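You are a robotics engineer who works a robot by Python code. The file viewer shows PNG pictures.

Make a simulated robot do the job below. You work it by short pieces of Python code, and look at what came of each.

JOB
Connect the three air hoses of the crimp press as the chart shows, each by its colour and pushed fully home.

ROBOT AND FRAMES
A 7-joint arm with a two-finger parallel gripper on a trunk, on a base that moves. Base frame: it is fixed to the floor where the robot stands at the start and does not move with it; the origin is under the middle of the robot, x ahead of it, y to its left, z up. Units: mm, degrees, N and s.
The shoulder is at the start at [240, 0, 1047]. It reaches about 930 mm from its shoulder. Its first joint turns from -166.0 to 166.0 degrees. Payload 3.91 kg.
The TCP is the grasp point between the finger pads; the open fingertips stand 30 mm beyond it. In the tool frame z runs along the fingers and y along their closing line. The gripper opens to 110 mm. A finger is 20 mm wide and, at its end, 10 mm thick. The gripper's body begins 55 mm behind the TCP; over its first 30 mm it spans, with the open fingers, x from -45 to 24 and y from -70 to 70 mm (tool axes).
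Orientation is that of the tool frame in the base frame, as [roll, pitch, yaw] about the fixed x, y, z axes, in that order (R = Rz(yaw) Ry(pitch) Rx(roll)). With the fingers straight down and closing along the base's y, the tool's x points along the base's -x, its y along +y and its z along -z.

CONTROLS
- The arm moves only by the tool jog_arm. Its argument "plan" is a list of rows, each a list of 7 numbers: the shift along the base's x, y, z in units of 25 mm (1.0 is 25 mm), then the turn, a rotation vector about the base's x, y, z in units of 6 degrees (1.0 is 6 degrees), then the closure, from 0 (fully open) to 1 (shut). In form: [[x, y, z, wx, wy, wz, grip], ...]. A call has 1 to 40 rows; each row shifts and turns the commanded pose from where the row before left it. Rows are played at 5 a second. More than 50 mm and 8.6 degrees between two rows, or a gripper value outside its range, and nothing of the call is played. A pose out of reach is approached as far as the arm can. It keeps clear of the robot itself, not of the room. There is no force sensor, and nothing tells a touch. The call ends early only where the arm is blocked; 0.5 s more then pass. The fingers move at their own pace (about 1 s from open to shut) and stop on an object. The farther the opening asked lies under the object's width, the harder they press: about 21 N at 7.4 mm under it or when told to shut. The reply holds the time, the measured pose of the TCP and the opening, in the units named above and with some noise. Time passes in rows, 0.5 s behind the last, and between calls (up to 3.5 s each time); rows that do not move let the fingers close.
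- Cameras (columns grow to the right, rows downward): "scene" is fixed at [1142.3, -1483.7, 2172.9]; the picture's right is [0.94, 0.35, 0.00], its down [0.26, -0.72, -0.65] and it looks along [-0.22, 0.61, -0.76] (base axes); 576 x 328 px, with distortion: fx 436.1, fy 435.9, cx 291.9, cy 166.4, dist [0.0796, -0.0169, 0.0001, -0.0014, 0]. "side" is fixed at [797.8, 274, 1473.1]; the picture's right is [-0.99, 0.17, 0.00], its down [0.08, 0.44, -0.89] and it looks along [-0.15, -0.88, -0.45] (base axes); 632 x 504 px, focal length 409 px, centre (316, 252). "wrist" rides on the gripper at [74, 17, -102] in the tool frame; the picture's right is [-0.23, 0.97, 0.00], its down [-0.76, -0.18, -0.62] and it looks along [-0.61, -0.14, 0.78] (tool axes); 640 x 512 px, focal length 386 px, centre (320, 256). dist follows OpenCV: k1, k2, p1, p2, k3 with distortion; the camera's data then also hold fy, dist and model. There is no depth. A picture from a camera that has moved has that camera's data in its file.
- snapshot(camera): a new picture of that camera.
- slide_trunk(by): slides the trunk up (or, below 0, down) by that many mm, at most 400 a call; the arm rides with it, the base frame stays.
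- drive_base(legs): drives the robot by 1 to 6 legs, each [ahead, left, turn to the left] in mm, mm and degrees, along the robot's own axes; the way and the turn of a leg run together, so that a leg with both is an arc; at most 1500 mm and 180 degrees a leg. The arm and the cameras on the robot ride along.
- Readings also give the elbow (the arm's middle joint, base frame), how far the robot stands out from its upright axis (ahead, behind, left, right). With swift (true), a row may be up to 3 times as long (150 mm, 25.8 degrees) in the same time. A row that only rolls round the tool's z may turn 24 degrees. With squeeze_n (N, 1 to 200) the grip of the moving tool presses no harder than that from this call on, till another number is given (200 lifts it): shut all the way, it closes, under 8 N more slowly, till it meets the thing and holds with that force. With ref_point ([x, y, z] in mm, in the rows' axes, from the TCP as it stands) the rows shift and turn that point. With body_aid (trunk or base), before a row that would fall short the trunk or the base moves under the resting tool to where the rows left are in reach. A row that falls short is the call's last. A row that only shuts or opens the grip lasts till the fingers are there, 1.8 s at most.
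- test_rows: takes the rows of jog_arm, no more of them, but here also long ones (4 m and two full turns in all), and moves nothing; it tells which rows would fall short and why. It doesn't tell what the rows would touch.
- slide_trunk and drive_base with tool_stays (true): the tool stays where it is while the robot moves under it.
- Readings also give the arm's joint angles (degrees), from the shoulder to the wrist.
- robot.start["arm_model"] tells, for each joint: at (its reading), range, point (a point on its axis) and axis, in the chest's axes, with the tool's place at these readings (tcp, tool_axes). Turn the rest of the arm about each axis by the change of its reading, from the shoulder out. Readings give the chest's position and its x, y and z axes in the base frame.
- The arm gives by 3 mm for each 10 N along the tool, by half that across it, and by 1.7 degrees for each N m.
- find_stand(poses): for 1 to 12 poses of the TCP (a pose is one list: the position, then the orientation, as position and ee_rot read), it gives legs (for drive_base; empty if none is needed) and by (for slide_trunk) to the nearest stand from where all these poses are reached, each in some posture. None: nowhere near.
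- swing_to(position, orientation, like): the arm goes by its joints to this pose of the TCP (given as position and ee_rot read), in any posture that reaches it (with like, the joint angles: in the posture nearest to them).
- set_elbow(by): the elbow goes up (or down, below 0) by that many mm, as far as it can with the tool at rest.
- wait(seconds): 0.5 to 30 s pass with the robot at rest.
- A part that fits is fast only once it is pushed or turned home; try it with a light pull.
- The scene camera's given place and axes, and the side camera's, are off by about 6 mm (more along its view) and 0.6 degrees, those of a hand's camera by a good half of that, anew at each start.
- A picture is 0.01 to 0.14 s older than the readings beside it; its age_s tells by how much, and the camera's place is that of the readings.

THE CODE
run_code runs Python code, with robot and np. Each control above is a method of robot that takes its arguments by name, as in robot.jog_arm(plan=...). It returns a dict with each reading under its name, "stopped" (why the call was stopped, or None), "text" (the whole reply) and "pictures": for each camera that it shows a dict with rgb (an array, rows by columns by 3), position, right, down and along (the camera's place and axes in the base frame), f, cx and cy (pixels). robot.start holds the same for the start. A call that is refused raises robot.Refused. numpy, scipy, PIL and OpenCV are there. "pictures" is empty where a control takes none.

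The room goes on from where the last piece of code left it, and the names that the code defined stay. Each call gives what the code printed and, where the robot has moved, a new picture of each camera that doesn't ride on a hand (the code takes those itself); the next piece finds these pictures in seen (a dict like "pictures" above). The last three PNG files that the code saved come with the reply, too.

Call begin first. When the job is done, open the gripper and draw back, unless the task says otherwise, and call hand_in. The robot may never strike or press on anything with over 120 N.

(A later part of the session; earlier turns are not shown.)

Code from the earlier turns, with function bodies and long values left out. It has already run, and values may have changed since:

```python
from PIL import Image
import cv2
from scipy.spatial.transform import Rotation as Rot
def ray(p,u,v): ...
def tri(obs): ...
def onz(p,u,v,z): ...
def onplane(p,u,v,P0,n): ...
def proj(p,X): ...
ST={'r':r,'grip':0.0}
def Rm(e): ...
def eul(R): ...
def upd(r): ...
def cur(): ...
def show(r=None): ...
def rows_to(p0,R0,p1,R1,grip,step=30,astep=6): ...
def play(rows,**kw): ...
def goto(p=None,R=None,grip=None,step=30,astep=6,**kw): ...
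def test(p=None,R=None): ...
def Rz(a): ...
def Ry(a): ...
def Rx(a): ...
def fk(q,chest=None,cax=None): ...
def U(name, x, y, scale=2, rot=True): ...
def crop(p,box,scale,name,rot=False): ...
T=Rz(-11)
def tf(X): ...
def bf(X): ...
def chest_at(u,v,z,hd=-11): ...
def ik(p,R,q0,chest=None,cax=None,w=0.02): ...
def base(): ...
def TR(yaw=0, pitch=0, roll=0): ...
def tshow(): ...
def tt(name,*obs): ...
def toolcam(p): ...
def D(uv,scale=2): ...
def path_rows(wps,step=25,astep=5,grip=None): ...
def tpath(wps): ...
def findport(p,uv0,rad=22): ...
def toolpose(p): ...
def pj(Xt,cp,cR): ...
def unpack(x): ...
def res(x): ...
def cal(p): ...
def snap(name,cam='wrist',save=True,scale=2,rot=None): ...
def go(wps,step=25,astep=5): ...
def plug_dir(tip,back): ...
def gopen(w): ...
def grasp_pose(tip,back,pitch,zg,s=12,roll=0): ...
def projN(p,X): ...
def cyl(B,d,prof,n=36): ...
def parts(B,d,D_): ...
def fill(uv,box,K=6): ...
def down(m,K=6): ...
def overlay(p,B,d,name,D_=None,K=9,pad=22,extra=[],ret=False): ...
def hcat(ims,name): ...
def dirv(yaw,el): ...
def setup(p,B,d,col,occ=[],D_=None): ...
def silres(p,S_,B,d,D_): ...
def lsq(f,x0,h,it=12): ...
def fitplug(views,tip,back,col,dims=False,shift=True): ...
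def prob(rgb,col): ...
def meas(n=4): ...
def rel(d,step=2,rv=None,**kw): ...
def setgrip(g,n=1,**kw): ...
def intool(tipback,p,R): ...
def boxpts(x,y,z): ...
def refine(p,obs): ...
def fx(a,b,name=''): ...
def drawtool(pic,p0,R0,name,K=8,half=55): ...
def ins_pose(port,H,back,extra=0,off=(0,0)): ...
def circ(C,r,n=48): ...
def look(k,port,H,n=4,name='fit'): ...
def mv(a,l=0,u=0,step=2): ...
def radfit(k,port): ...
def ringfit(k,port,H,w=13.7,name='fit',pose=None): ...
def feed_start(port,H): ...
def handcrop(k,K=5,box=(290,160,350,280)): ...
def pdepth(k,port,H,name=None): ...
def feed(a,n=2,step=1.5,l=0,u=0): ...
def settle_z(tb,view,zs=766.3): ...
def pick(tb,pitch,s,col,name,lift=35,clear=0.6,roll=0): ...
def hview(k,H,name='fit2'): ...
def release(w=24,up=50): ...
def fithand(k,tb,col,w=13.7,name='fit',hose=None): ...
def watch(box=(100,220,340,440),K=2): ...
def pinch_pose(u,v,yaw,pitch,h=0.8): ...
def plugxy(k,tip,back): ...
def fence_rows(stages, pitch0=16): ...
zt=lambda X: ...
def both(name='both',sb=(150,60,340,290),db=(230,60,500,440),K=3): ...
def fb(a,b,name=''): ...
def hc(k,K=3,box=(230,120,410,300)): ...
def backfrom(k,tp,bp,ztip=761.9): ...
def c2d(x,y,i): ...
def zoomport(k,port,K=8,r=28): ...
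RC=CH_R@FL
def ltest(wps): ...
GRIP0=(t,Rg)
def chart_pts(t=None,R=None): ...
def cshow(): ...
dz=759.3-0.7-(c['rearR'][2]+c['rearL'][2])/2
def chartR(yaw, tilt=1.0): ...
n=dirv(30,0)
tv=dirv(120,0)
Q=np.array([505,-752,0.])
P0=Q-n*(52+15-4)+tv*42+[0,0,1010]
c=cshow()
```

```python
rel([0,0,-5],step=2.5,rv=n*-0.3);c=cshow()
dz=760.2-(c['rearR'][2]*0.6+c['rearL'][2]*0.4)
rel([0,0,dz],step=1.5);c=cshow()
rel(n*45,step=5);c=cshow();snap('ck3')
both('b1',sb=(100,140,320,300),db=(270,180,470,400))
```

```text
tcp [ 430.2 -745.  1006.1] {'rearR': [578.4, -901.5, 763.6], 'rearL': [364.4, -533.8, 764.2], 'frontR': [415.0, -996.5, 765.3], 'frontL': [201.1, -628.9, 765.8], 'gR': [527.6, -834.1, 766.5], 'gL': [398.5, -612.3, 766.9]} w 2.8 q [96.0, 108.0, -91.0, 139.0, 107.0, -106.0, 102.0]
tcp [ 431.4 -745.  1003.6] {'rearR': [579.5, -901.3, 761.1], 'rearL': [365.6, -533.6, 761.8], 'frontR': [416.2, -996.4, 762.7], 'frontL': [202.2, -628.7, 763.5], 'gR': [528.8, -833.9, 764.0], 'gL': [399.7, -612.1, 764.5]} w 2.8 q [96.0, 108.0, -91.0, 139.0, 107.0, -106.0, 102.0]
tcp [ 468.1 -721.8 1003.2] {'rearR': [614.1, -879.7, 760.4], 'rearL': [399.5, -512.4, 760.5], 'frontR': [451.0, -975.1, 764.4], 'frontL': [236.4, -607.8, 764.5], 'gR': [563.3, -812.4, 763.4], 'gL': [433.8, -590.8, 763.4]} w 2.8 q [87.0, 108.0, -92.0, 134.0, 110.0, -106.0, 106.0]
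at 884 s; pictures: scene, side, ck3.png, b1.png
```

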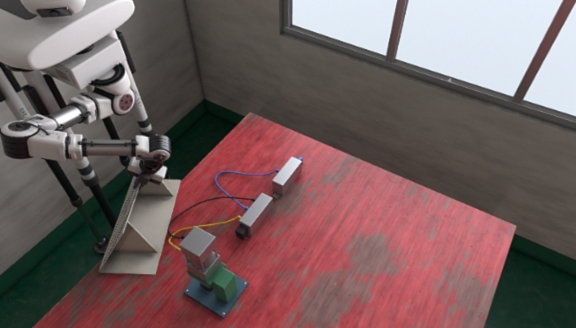

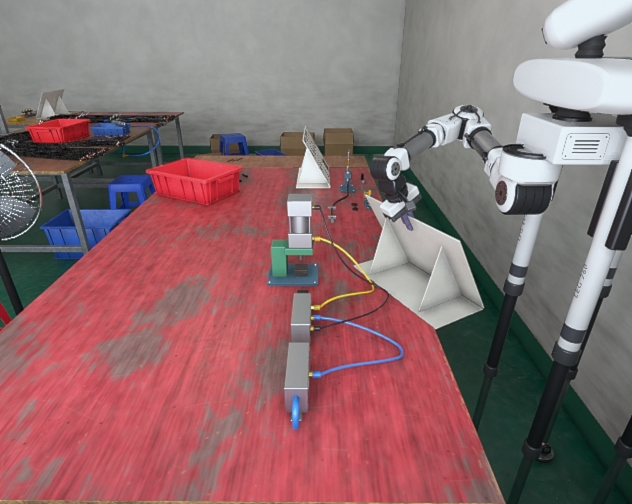

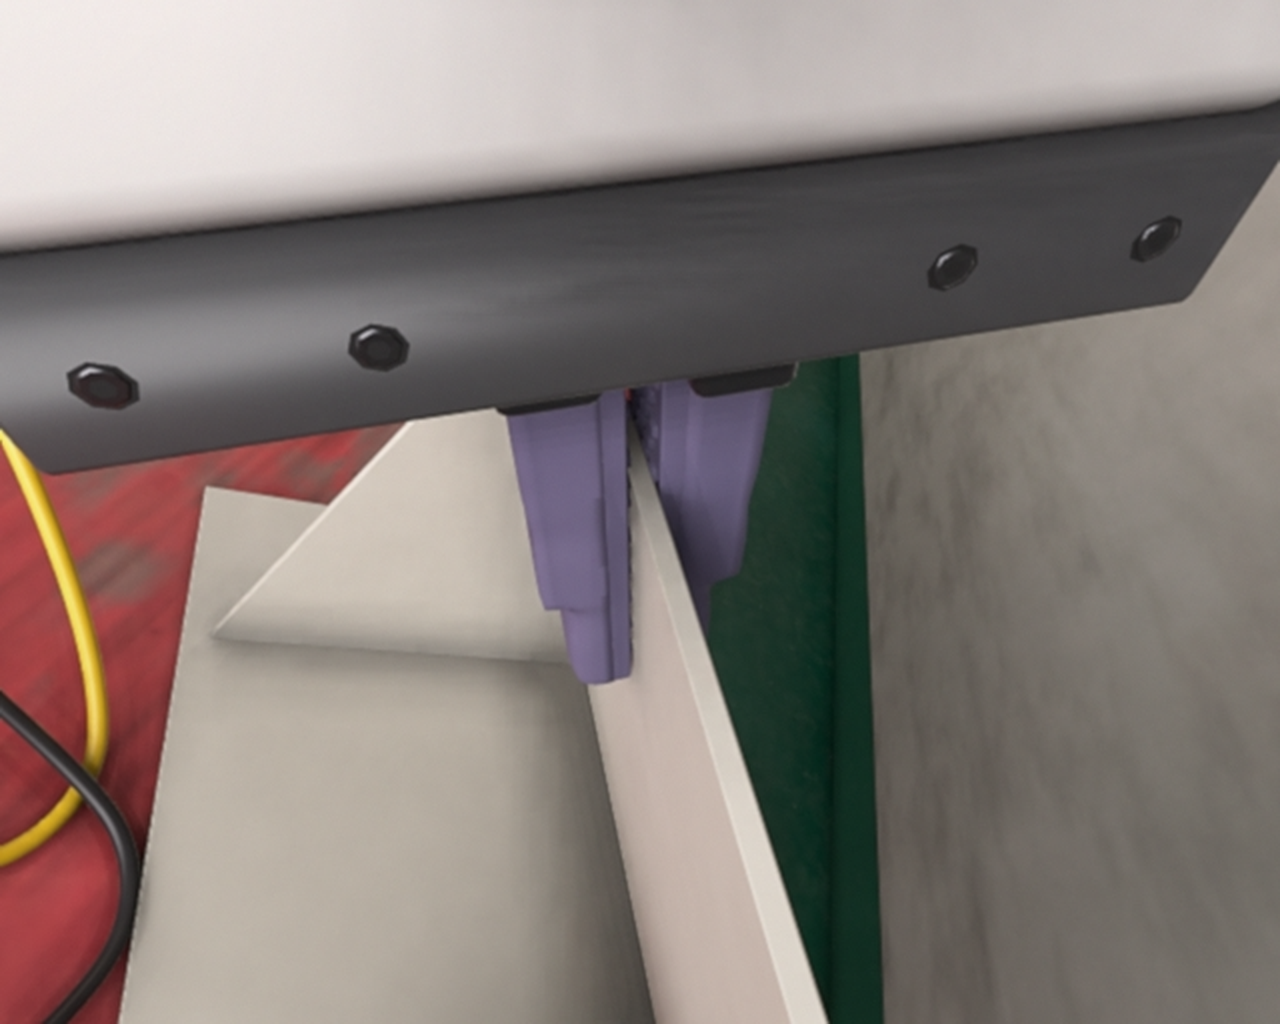

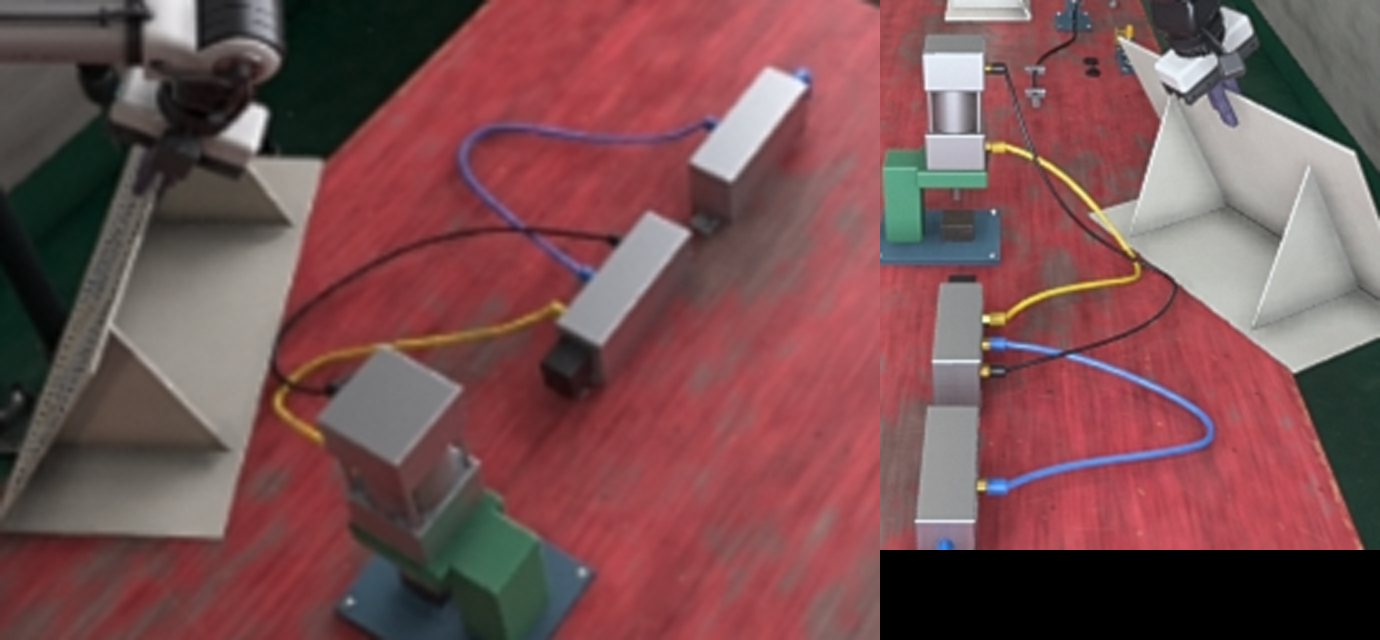

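```python
BX=dict(sb=(120,140,320,300),db=(270,180,450,400))
def relc(d,dyaw,step=6):
    d=np.array(d,float);N=int(max(np.ceil(np.linalg.norm(d)/step),np.ceil(abs(dyaw)/1.5),1))
    return play([[*(bf(d)/N/25),0,0,dyaw/N/6,ST['grip']]]*N)
relc([42,0,0],-18);c=cshow();snap('ck4',save=False);both('b1',**BX)
relc([40,5,0],-12);c=cshow();snap('ck5');both('b2',**BX)
```

```text
tcp [ 511.4 -722.3 1003.6] {'rearR': [605.4, -916.8, 761.6], 'rearL': [511.2, -501.9, 760.9], 'frontR': [421.1, -958.6, 763.9], 'frontL': [326.9, -543.8, 763.2], 'gR': [577.1, -837.3, 764.3], 'gL': [520.3, -587.0, 763.9]} w 2.8 q [82.0, 107.0, -95.0, 123.0, 115.0, -105.0, 116.0]
tcp [ 550.8 -718.7 1002.8] {'rearR': [601.2, -928.3, 760.4], 'rearL': [597.5, -503.0, 760.5], 'frontR': [412.2, -930.0, 762.8], 'frontL': [408.5, -504.6, 762.8], 'gR': [590.5, -844.6, 763.3], 'gL': [588.2, -588.0, 763.3]} w 2.8 q [78.0, 106.0, -96.0, 114.0, 119.0, -104.0, 124.0]
at 891 s; pictures: scene, side, b1.png, ck5.png, b2.png
```

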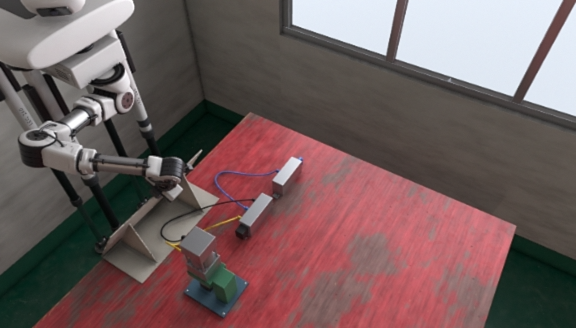

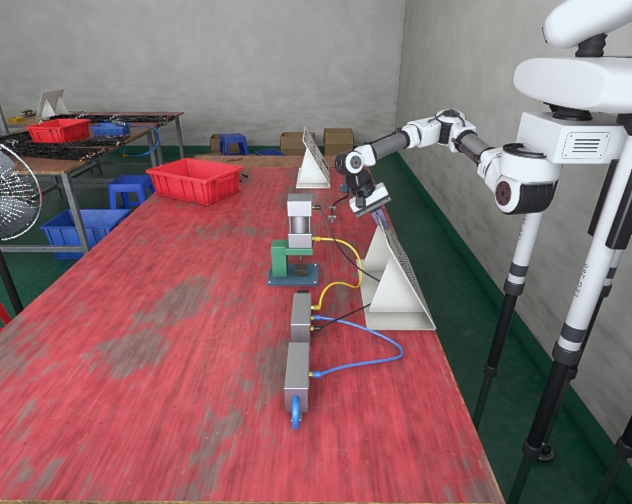

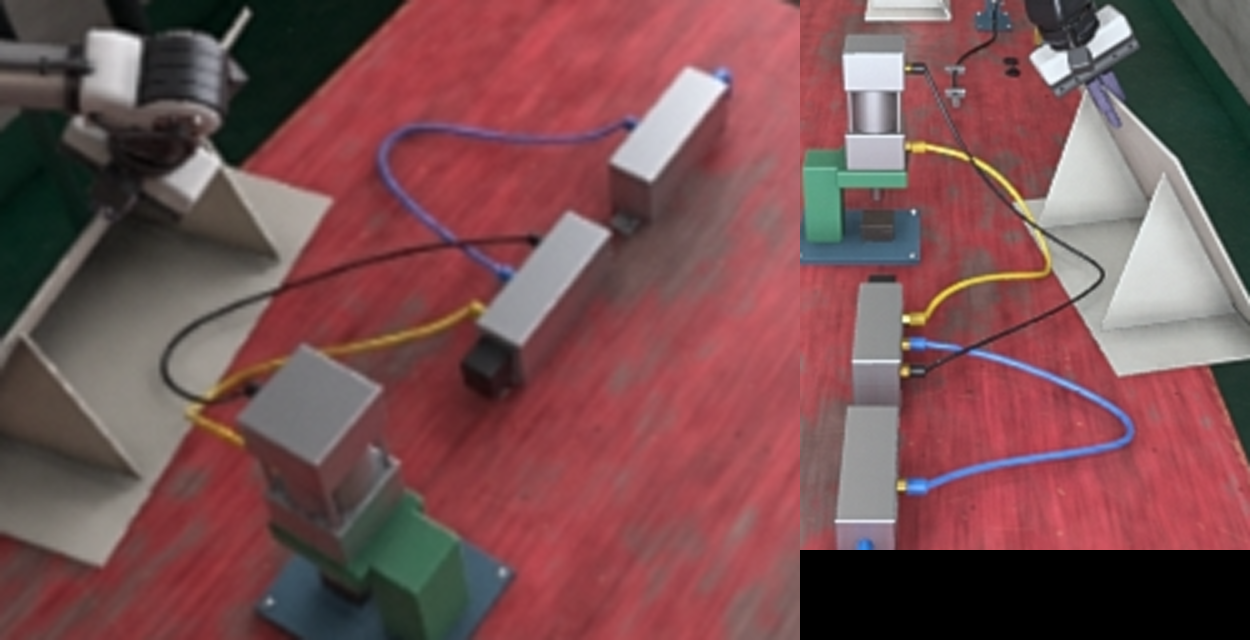

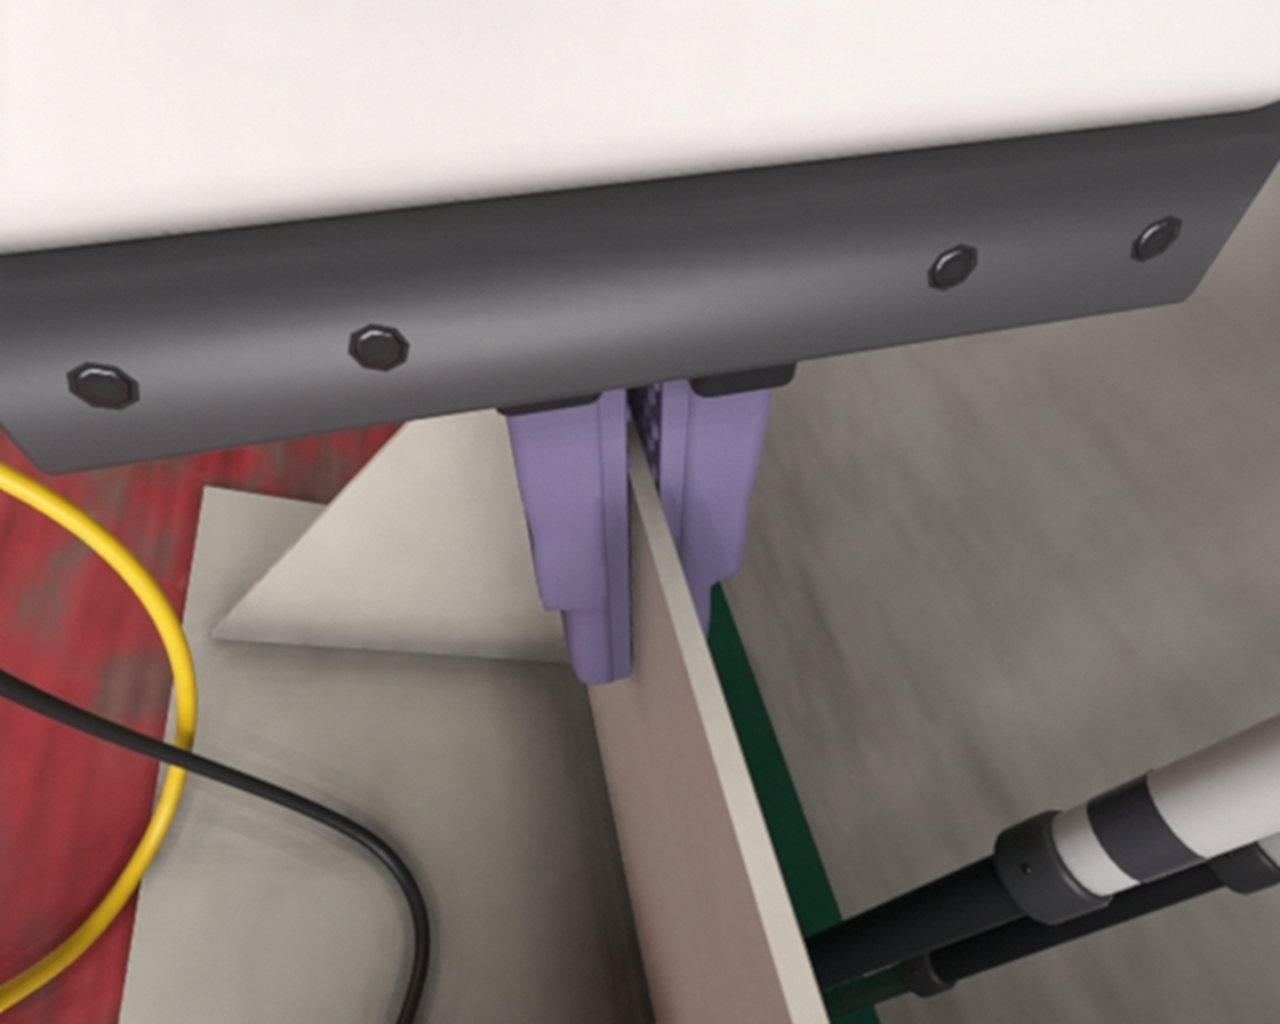

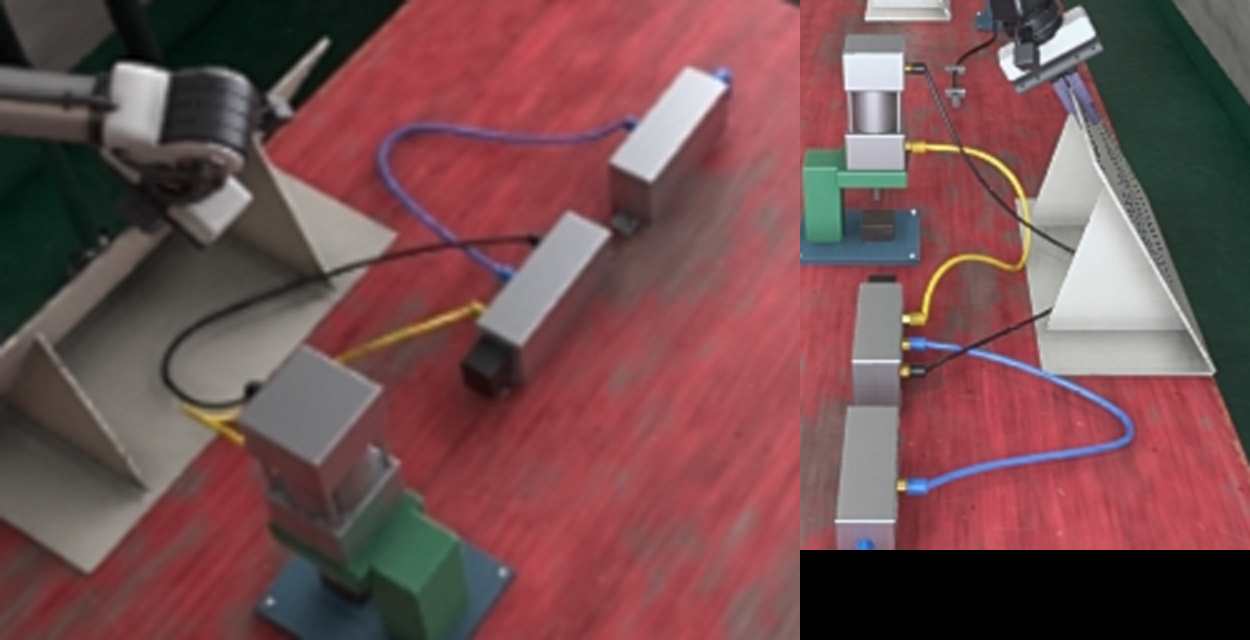

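```python
relc([25,25,0],-2);c=cshow();snap('ck6',save=False);both('b1',**BX)
relc([22,25,0],-1.5);c=cshow();snap('ck7');both('b2',**BX)
```

```text
tcp [ 575.9 -693.3 1002.8] {'rearR': [617.4, -904.7, 760.3], 'rearL': [630.0, -479.5, 760.3], 'frontR': [428.5, -899.1, 763.2], 'frontL': [441.1, -473.9, 763.3], 'gR': [609.9, -820.6, 763.1], 'gL': [617.5, -564.1, 763.2]} w 2.8 q [73.0, 105.0, -97.0, 110.0, 121.0, -103.0, 128.0]
tcp [ 599.1 -668.6 1003.5] {'rearR': [636.2, -880.2, 760.4], 'rearL': [658.5, -455.4, 761.7], 'frontR': [447.5, -870.3, 763.1], 'frontL': [469.8, -445.5, 764.4], 'gR': [630.7, -796.0, 763.5], 'gL': [644.1, -539.8, 764.3]} w 2.8 q [68.0, 105.0, -97.0, 107.0, 122.0, -103.0, 132.0]
at 896 s; pictures: scene, side, b1.png, ck7.png, b2.png
```

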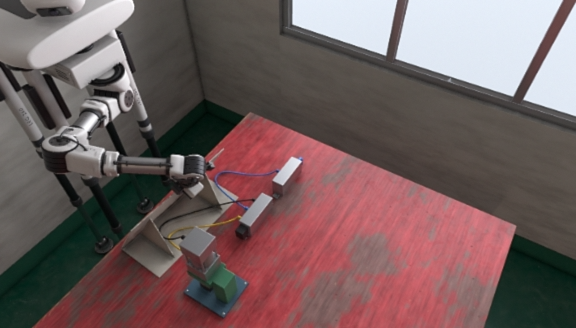

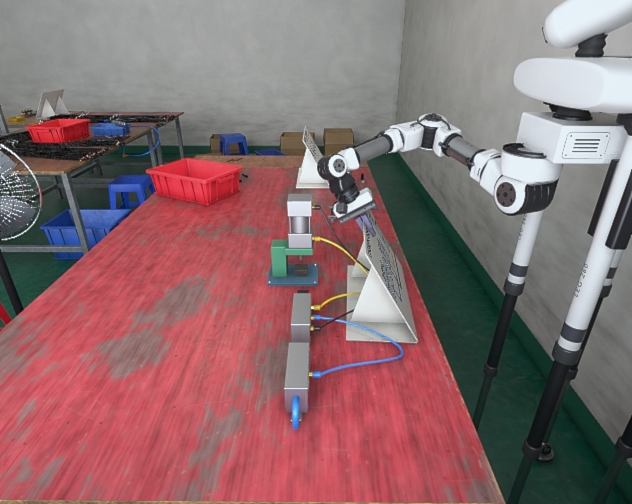

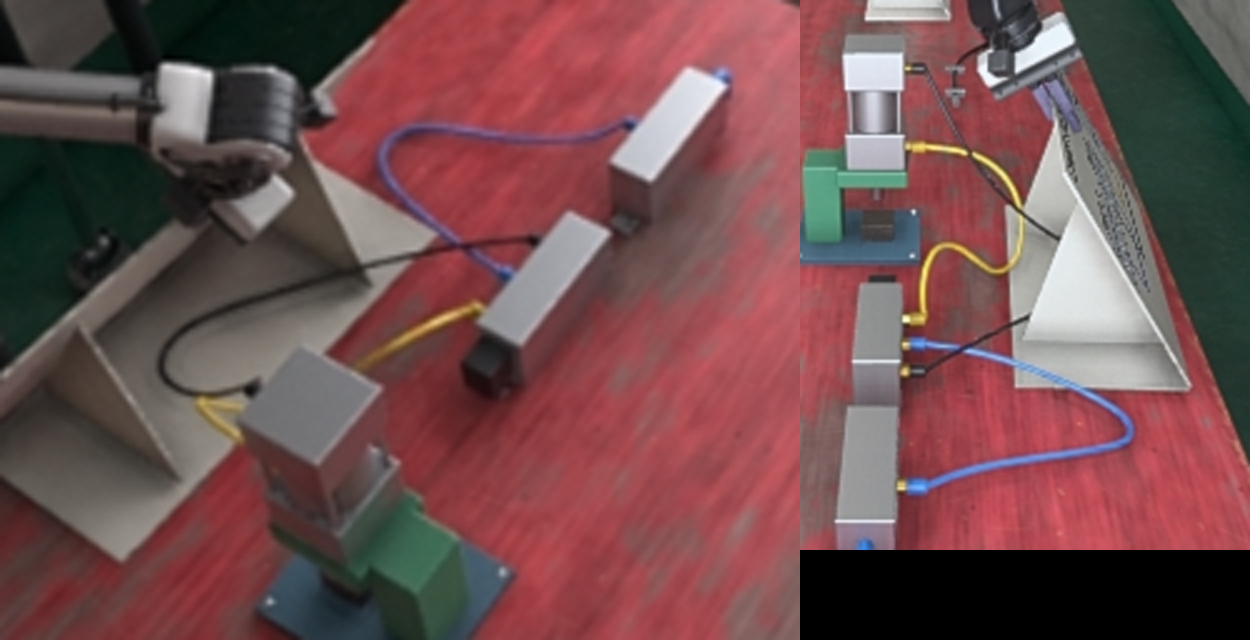

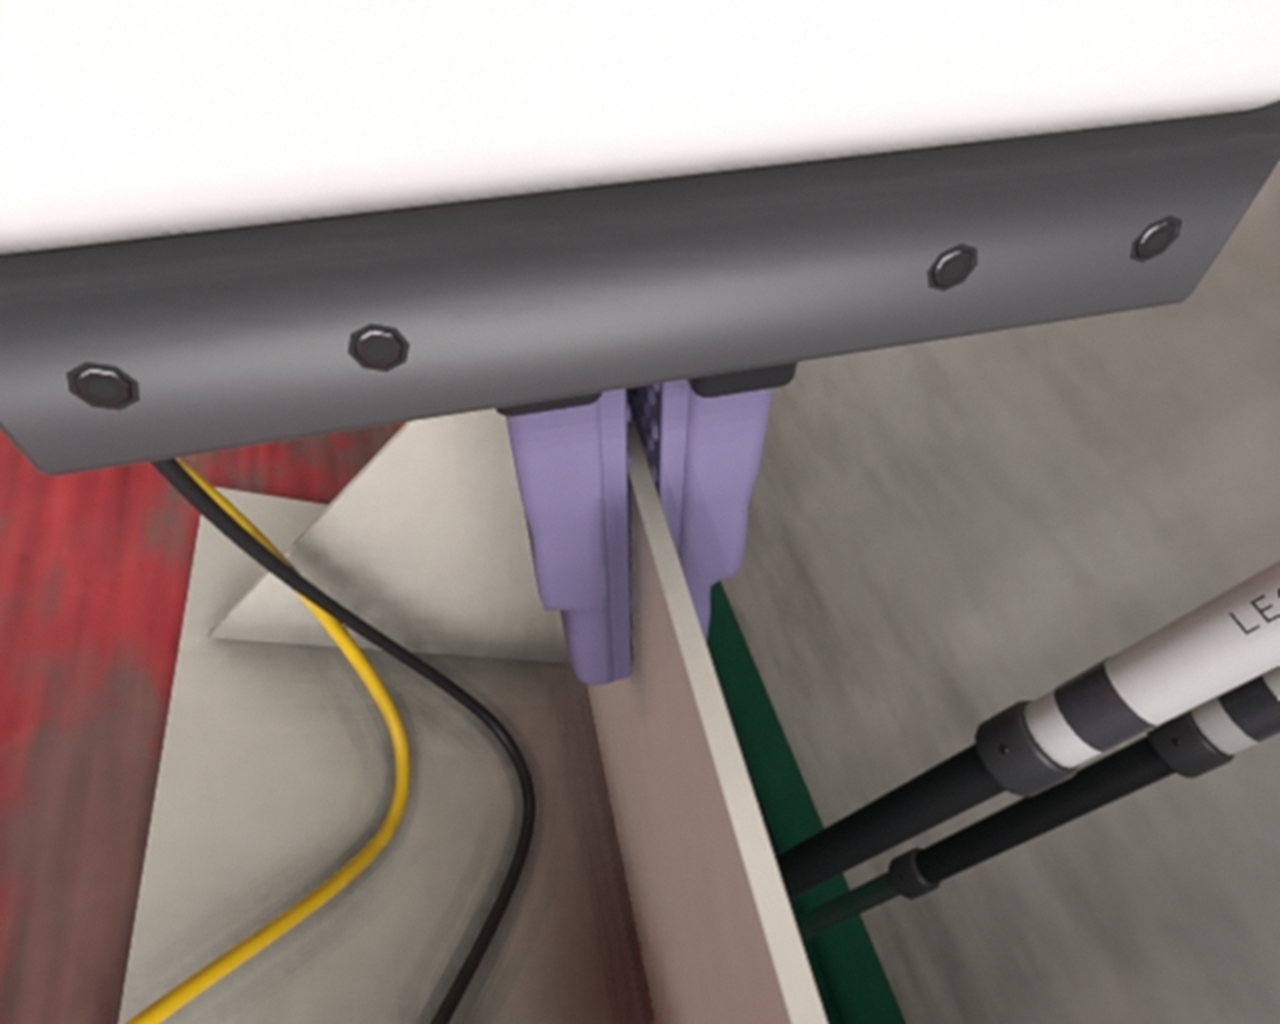

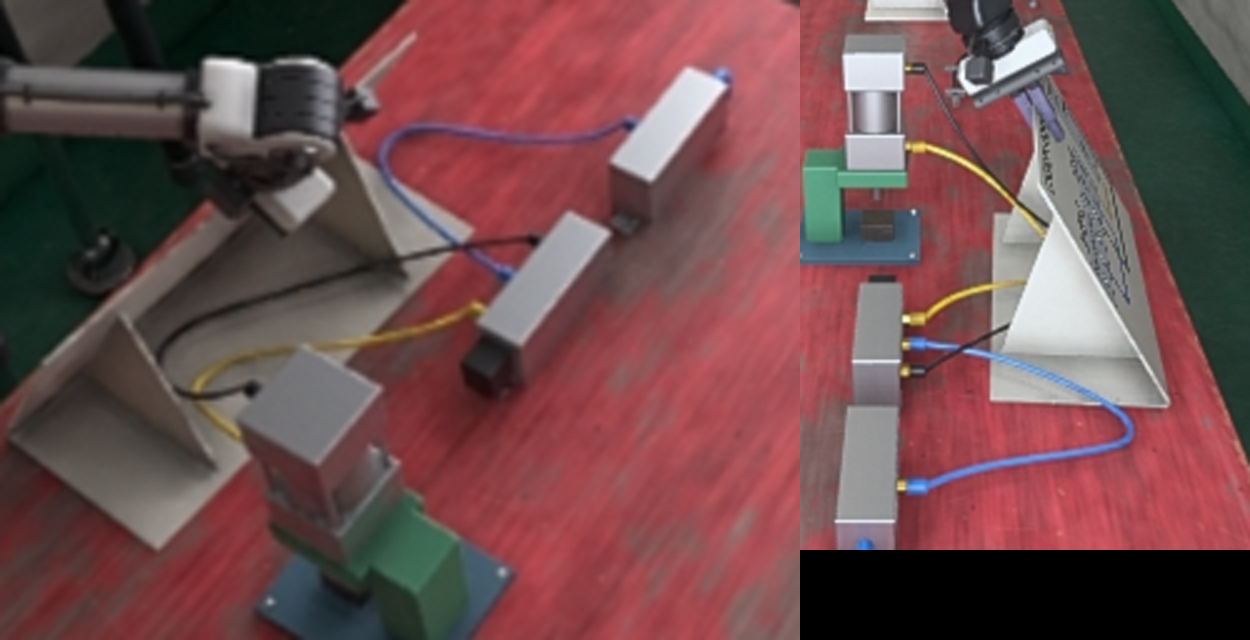

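```python
rel([0,0,-0.5],step=2,rv=[-0.15,0,0])
relc([19,23,0],-0.3,step=5);c=cshow();both('b1',**BX)
relc([19,23,0],0,step=5);c=cshow();snap('ck8');both('b2',**BX)
```

```text
tcp [ 617.4 -644.6 1003.5] {'rearR': [653.1, -857.5, 761.3], 'rearL': [680.6, -432.9, 761.4], 'frontR': [464.5, -845.3, 763.0], 'frontL': [492.0, -420.7, 763.0], 'gR': [648.6, -773.2, 764.1], 'gL': [665.1, -517.1, 764.1]} w 2.8 q [63.0, 105.0, -97.0, 105.0, 124.0, -102.0, 134.0]
tcp [ 636.  -623.1 1003.7] {'rearR': [671.7, -835.8, 761.4], 'rearL': [698.4, -411.2, 761.5], 'frontR': [483.0, -823.9, 763.4], 'frontL': [509.8, -399.4, 763.4], 'gR': [667.0, -751.5, 764.2], 'gL': [683.1, -495.4, 764.3]} w 2.8 q [59.0, 104.0, -98.0, 102.0, 124.0, -102.0, 135.0]
at 901 s; pictures: scene, side, b1.png, ck8.png, b2.png
```

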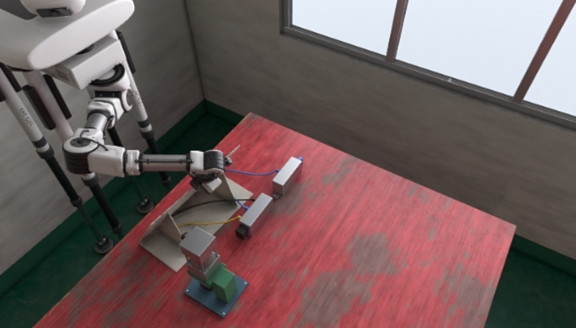

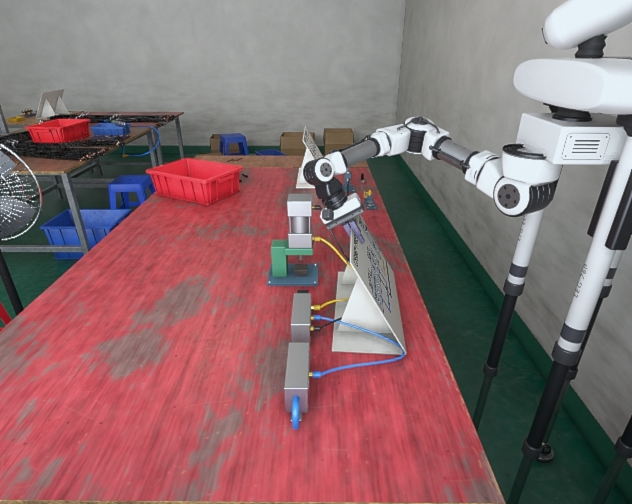

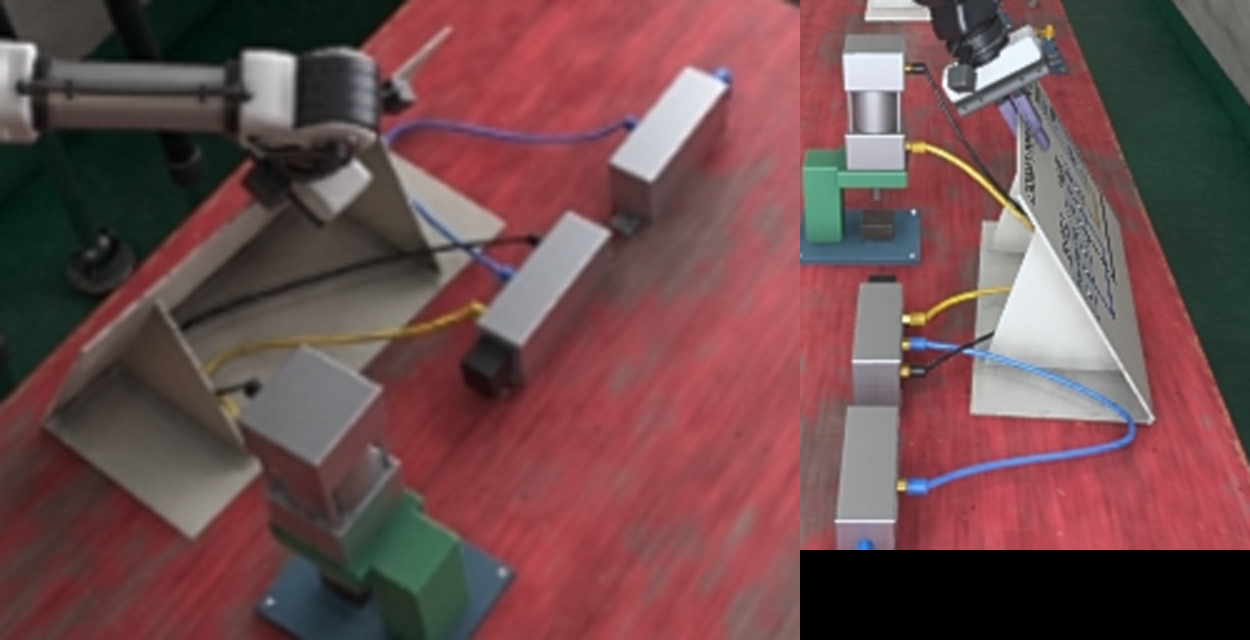

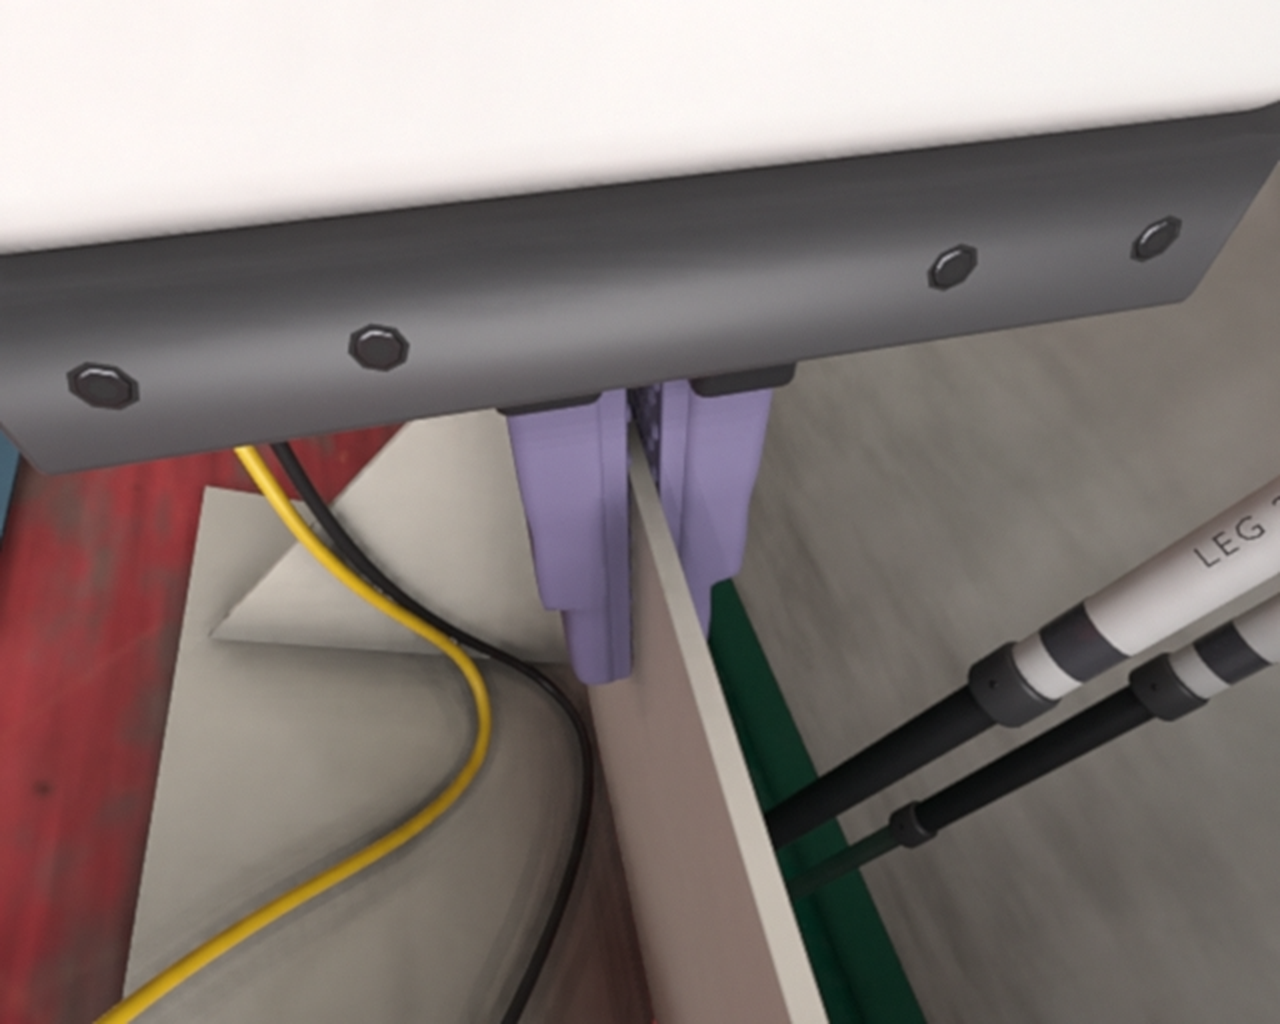

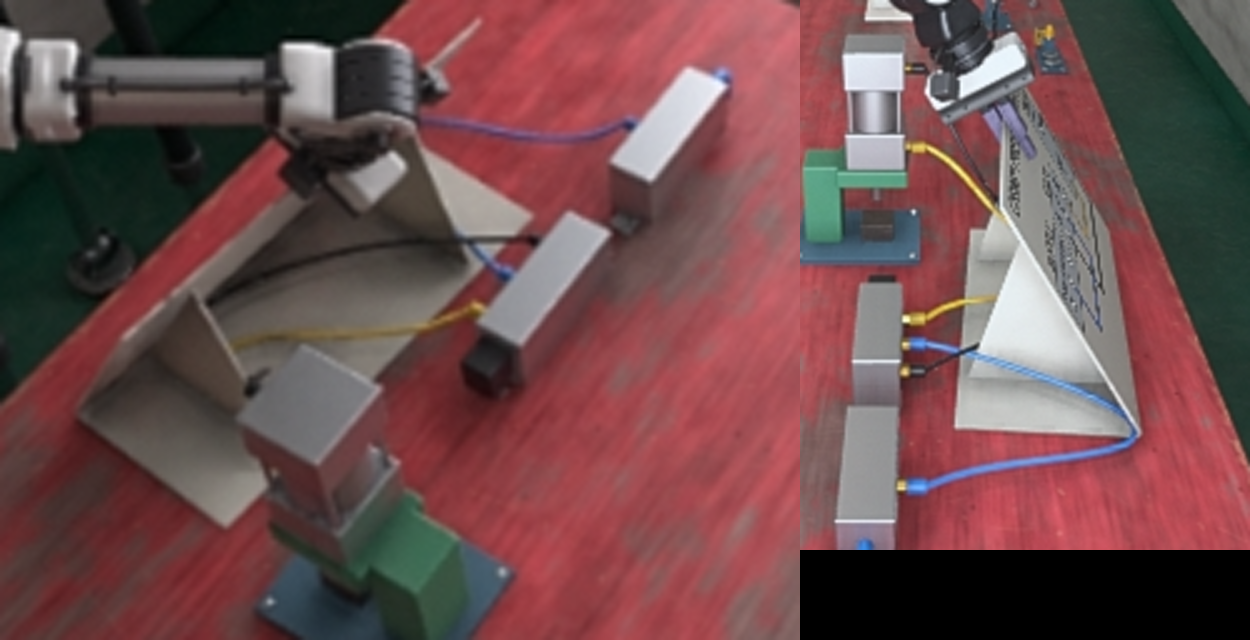

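```python
relc([5,5,0],0,step=3)
rel([0,0,0],step=2,rv=[0,-0.6,0]);c=cshow()
zs=np.mean([c[k][2] for k in('rearR','rearL','frontR','frontL')]);print(zs)
rel([0,0,759.6-zs],step=1);c=cshow()
setgrip(gopen(9));setgrip(gopen(20));setgrip(gopen(36));upd(robot.wait(seconds=1));snap('ck9');tshow()
```

```text
tcp [ 639.6 -614.3 1004.2] {'rearR': [675.1, -826.9, 761.8], 'rearL': [699.9, -402.2, 761.6], 'frontR': [486.4, -815.9, 764.7], 'frontL': [511.2, -391.2, 764.5], 'gR': [670.0, -742.6, 764.6], 'gL': [685.0, -486.5, 764.5]} w 2.8 q [58.0, 104.0, -98.0, 100.0, 124.0, -102.0, 135.0]
763.1519020415084
tcp [ 639.6 -614.1 1004.1] {'rearR': [675.1, -826.6, 761.6], 'rearL': [699.6, -401.9, 761.6], 'frontR': [486.4, -815.7, 764.5], 'frontL': [510.9, -391.0, 764.6], 'gR': [670.0, -742.4, 764.4], 'gL': [684.8, -486.2, 764.5]} w 2.8 q [58.0, 104.0, -98.0, 100.0, 124.0, -102.0, 135.0]
t 909.4 uvz [ 640.5 -616.9  996.9] toolz [-0.504, 0.029, -0.863] w 35.9 q [57.7, 103.7, -97.9, 100.8, 123.3, -101.7, 135.8] elb [ 452.8 -828.7 1229.5] ch 1150.5 None
at 909 s; pictures: scene, side, ck9.png
```

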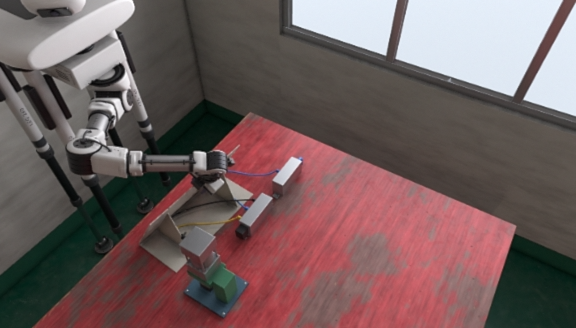

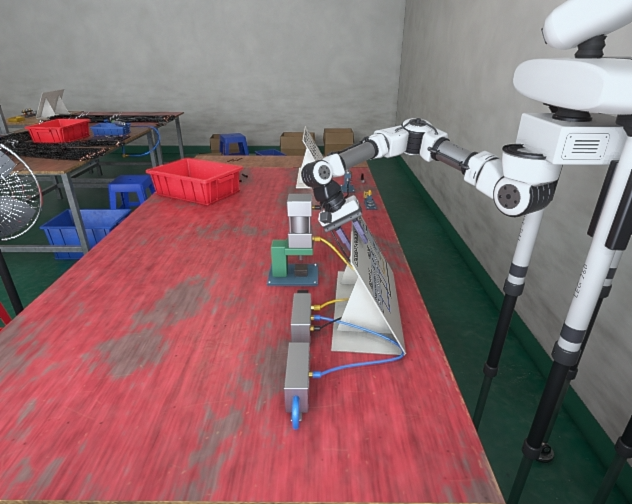

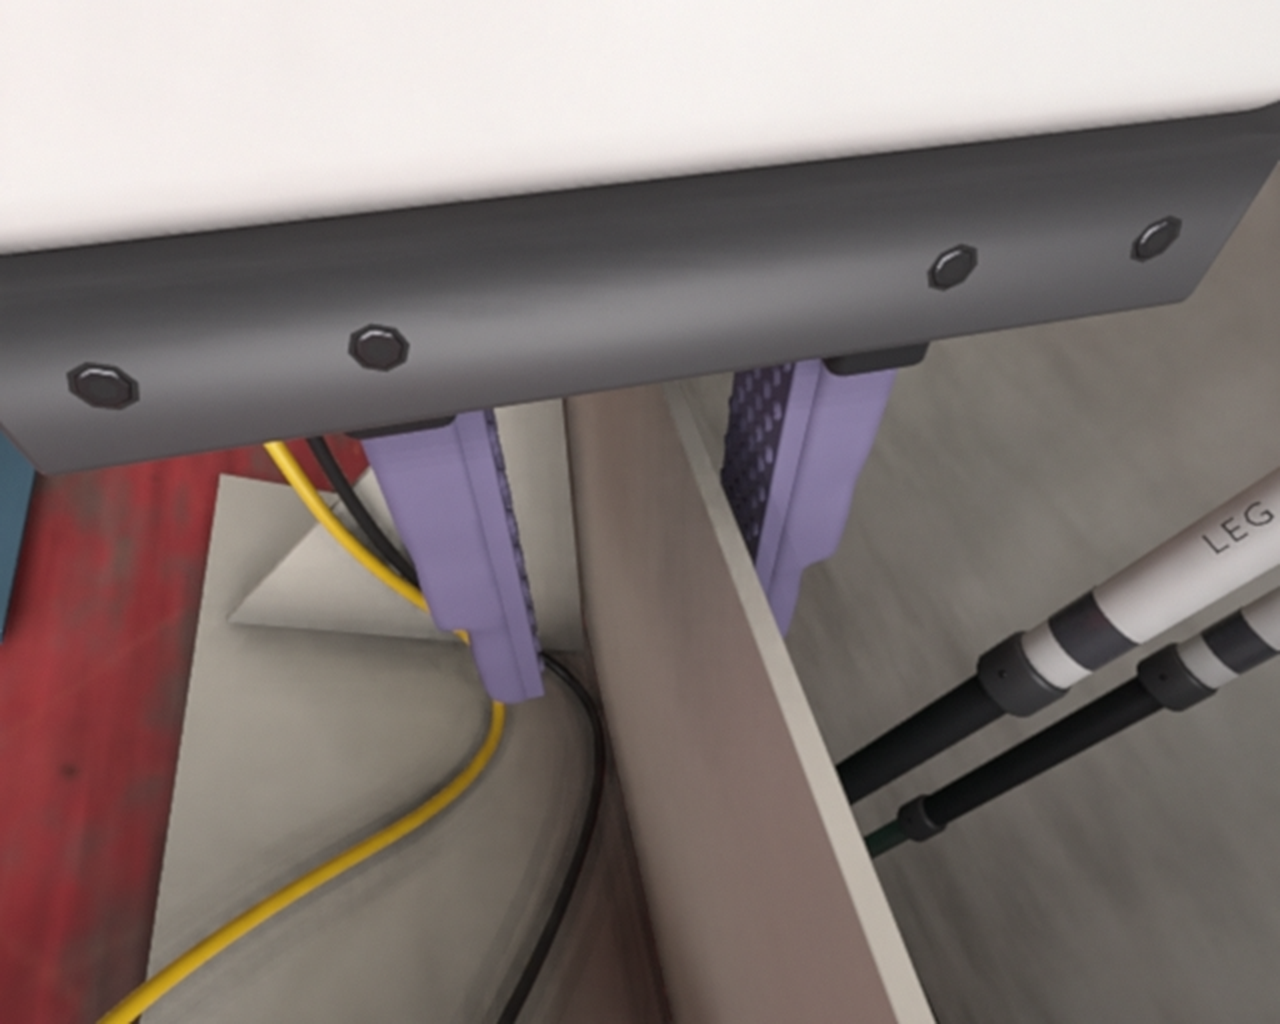

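```python
p0,R0=cur()
go([(p0-R0[:,2]*90,R0)],step=10)
go([(bf([690,-600,1150]),TR(-45,0))],step=20)
upd(robot.wait(seconds=2))
a=snap('sc','scene',save=False)['rgb'];b=snap('sd','side',save=False)['rgb']
a0=robot.start['pictures']['scene']['rgb'];b0=robot.start['pictures']['side']['rgb']
f=lambda im,bx,K: cv2.resize(im[bx[1]:bx[3],bx[0]:bx[2]],None,fx=K,fy=K,interpolation=cv2.INTER_CUBIC)
Image.fromarray(np.hstack([f(a0,(125,130,305,290),5),f(a,(125,130,305,290),5)])).save('c1.png')
Image.fromarray(np.hstack([f(b0,(270,180,430,400),5),f(b,(270,180,430,400),5)])).save('c2.png')
```

```text
3 every row is in reach
t 911.8 uvz [ 686.6 -619.  1076. ] toolz [-0.504, 0.029, -0.863] w 35.9 q [52.1, 108.2, -93.9, 87.8, 127.7, -110.6, 132.0] elb [ 473.5 -799.6 1258.6] ch 1150.8 None
8 every row is in reach
t 914.7 uvz [ 691.5 -599.9 1149.3] toolz [0.001, 0.001, -1.0] w 35.9 q [61.7, 108.6, -73.6, 103.8, 112.4, -100.4, 92.0] elb [ 426.4 -831.2 1277.2] ch 1151.1 None
at 917 s; pictures: scene, side, c1.png, c2.png
```

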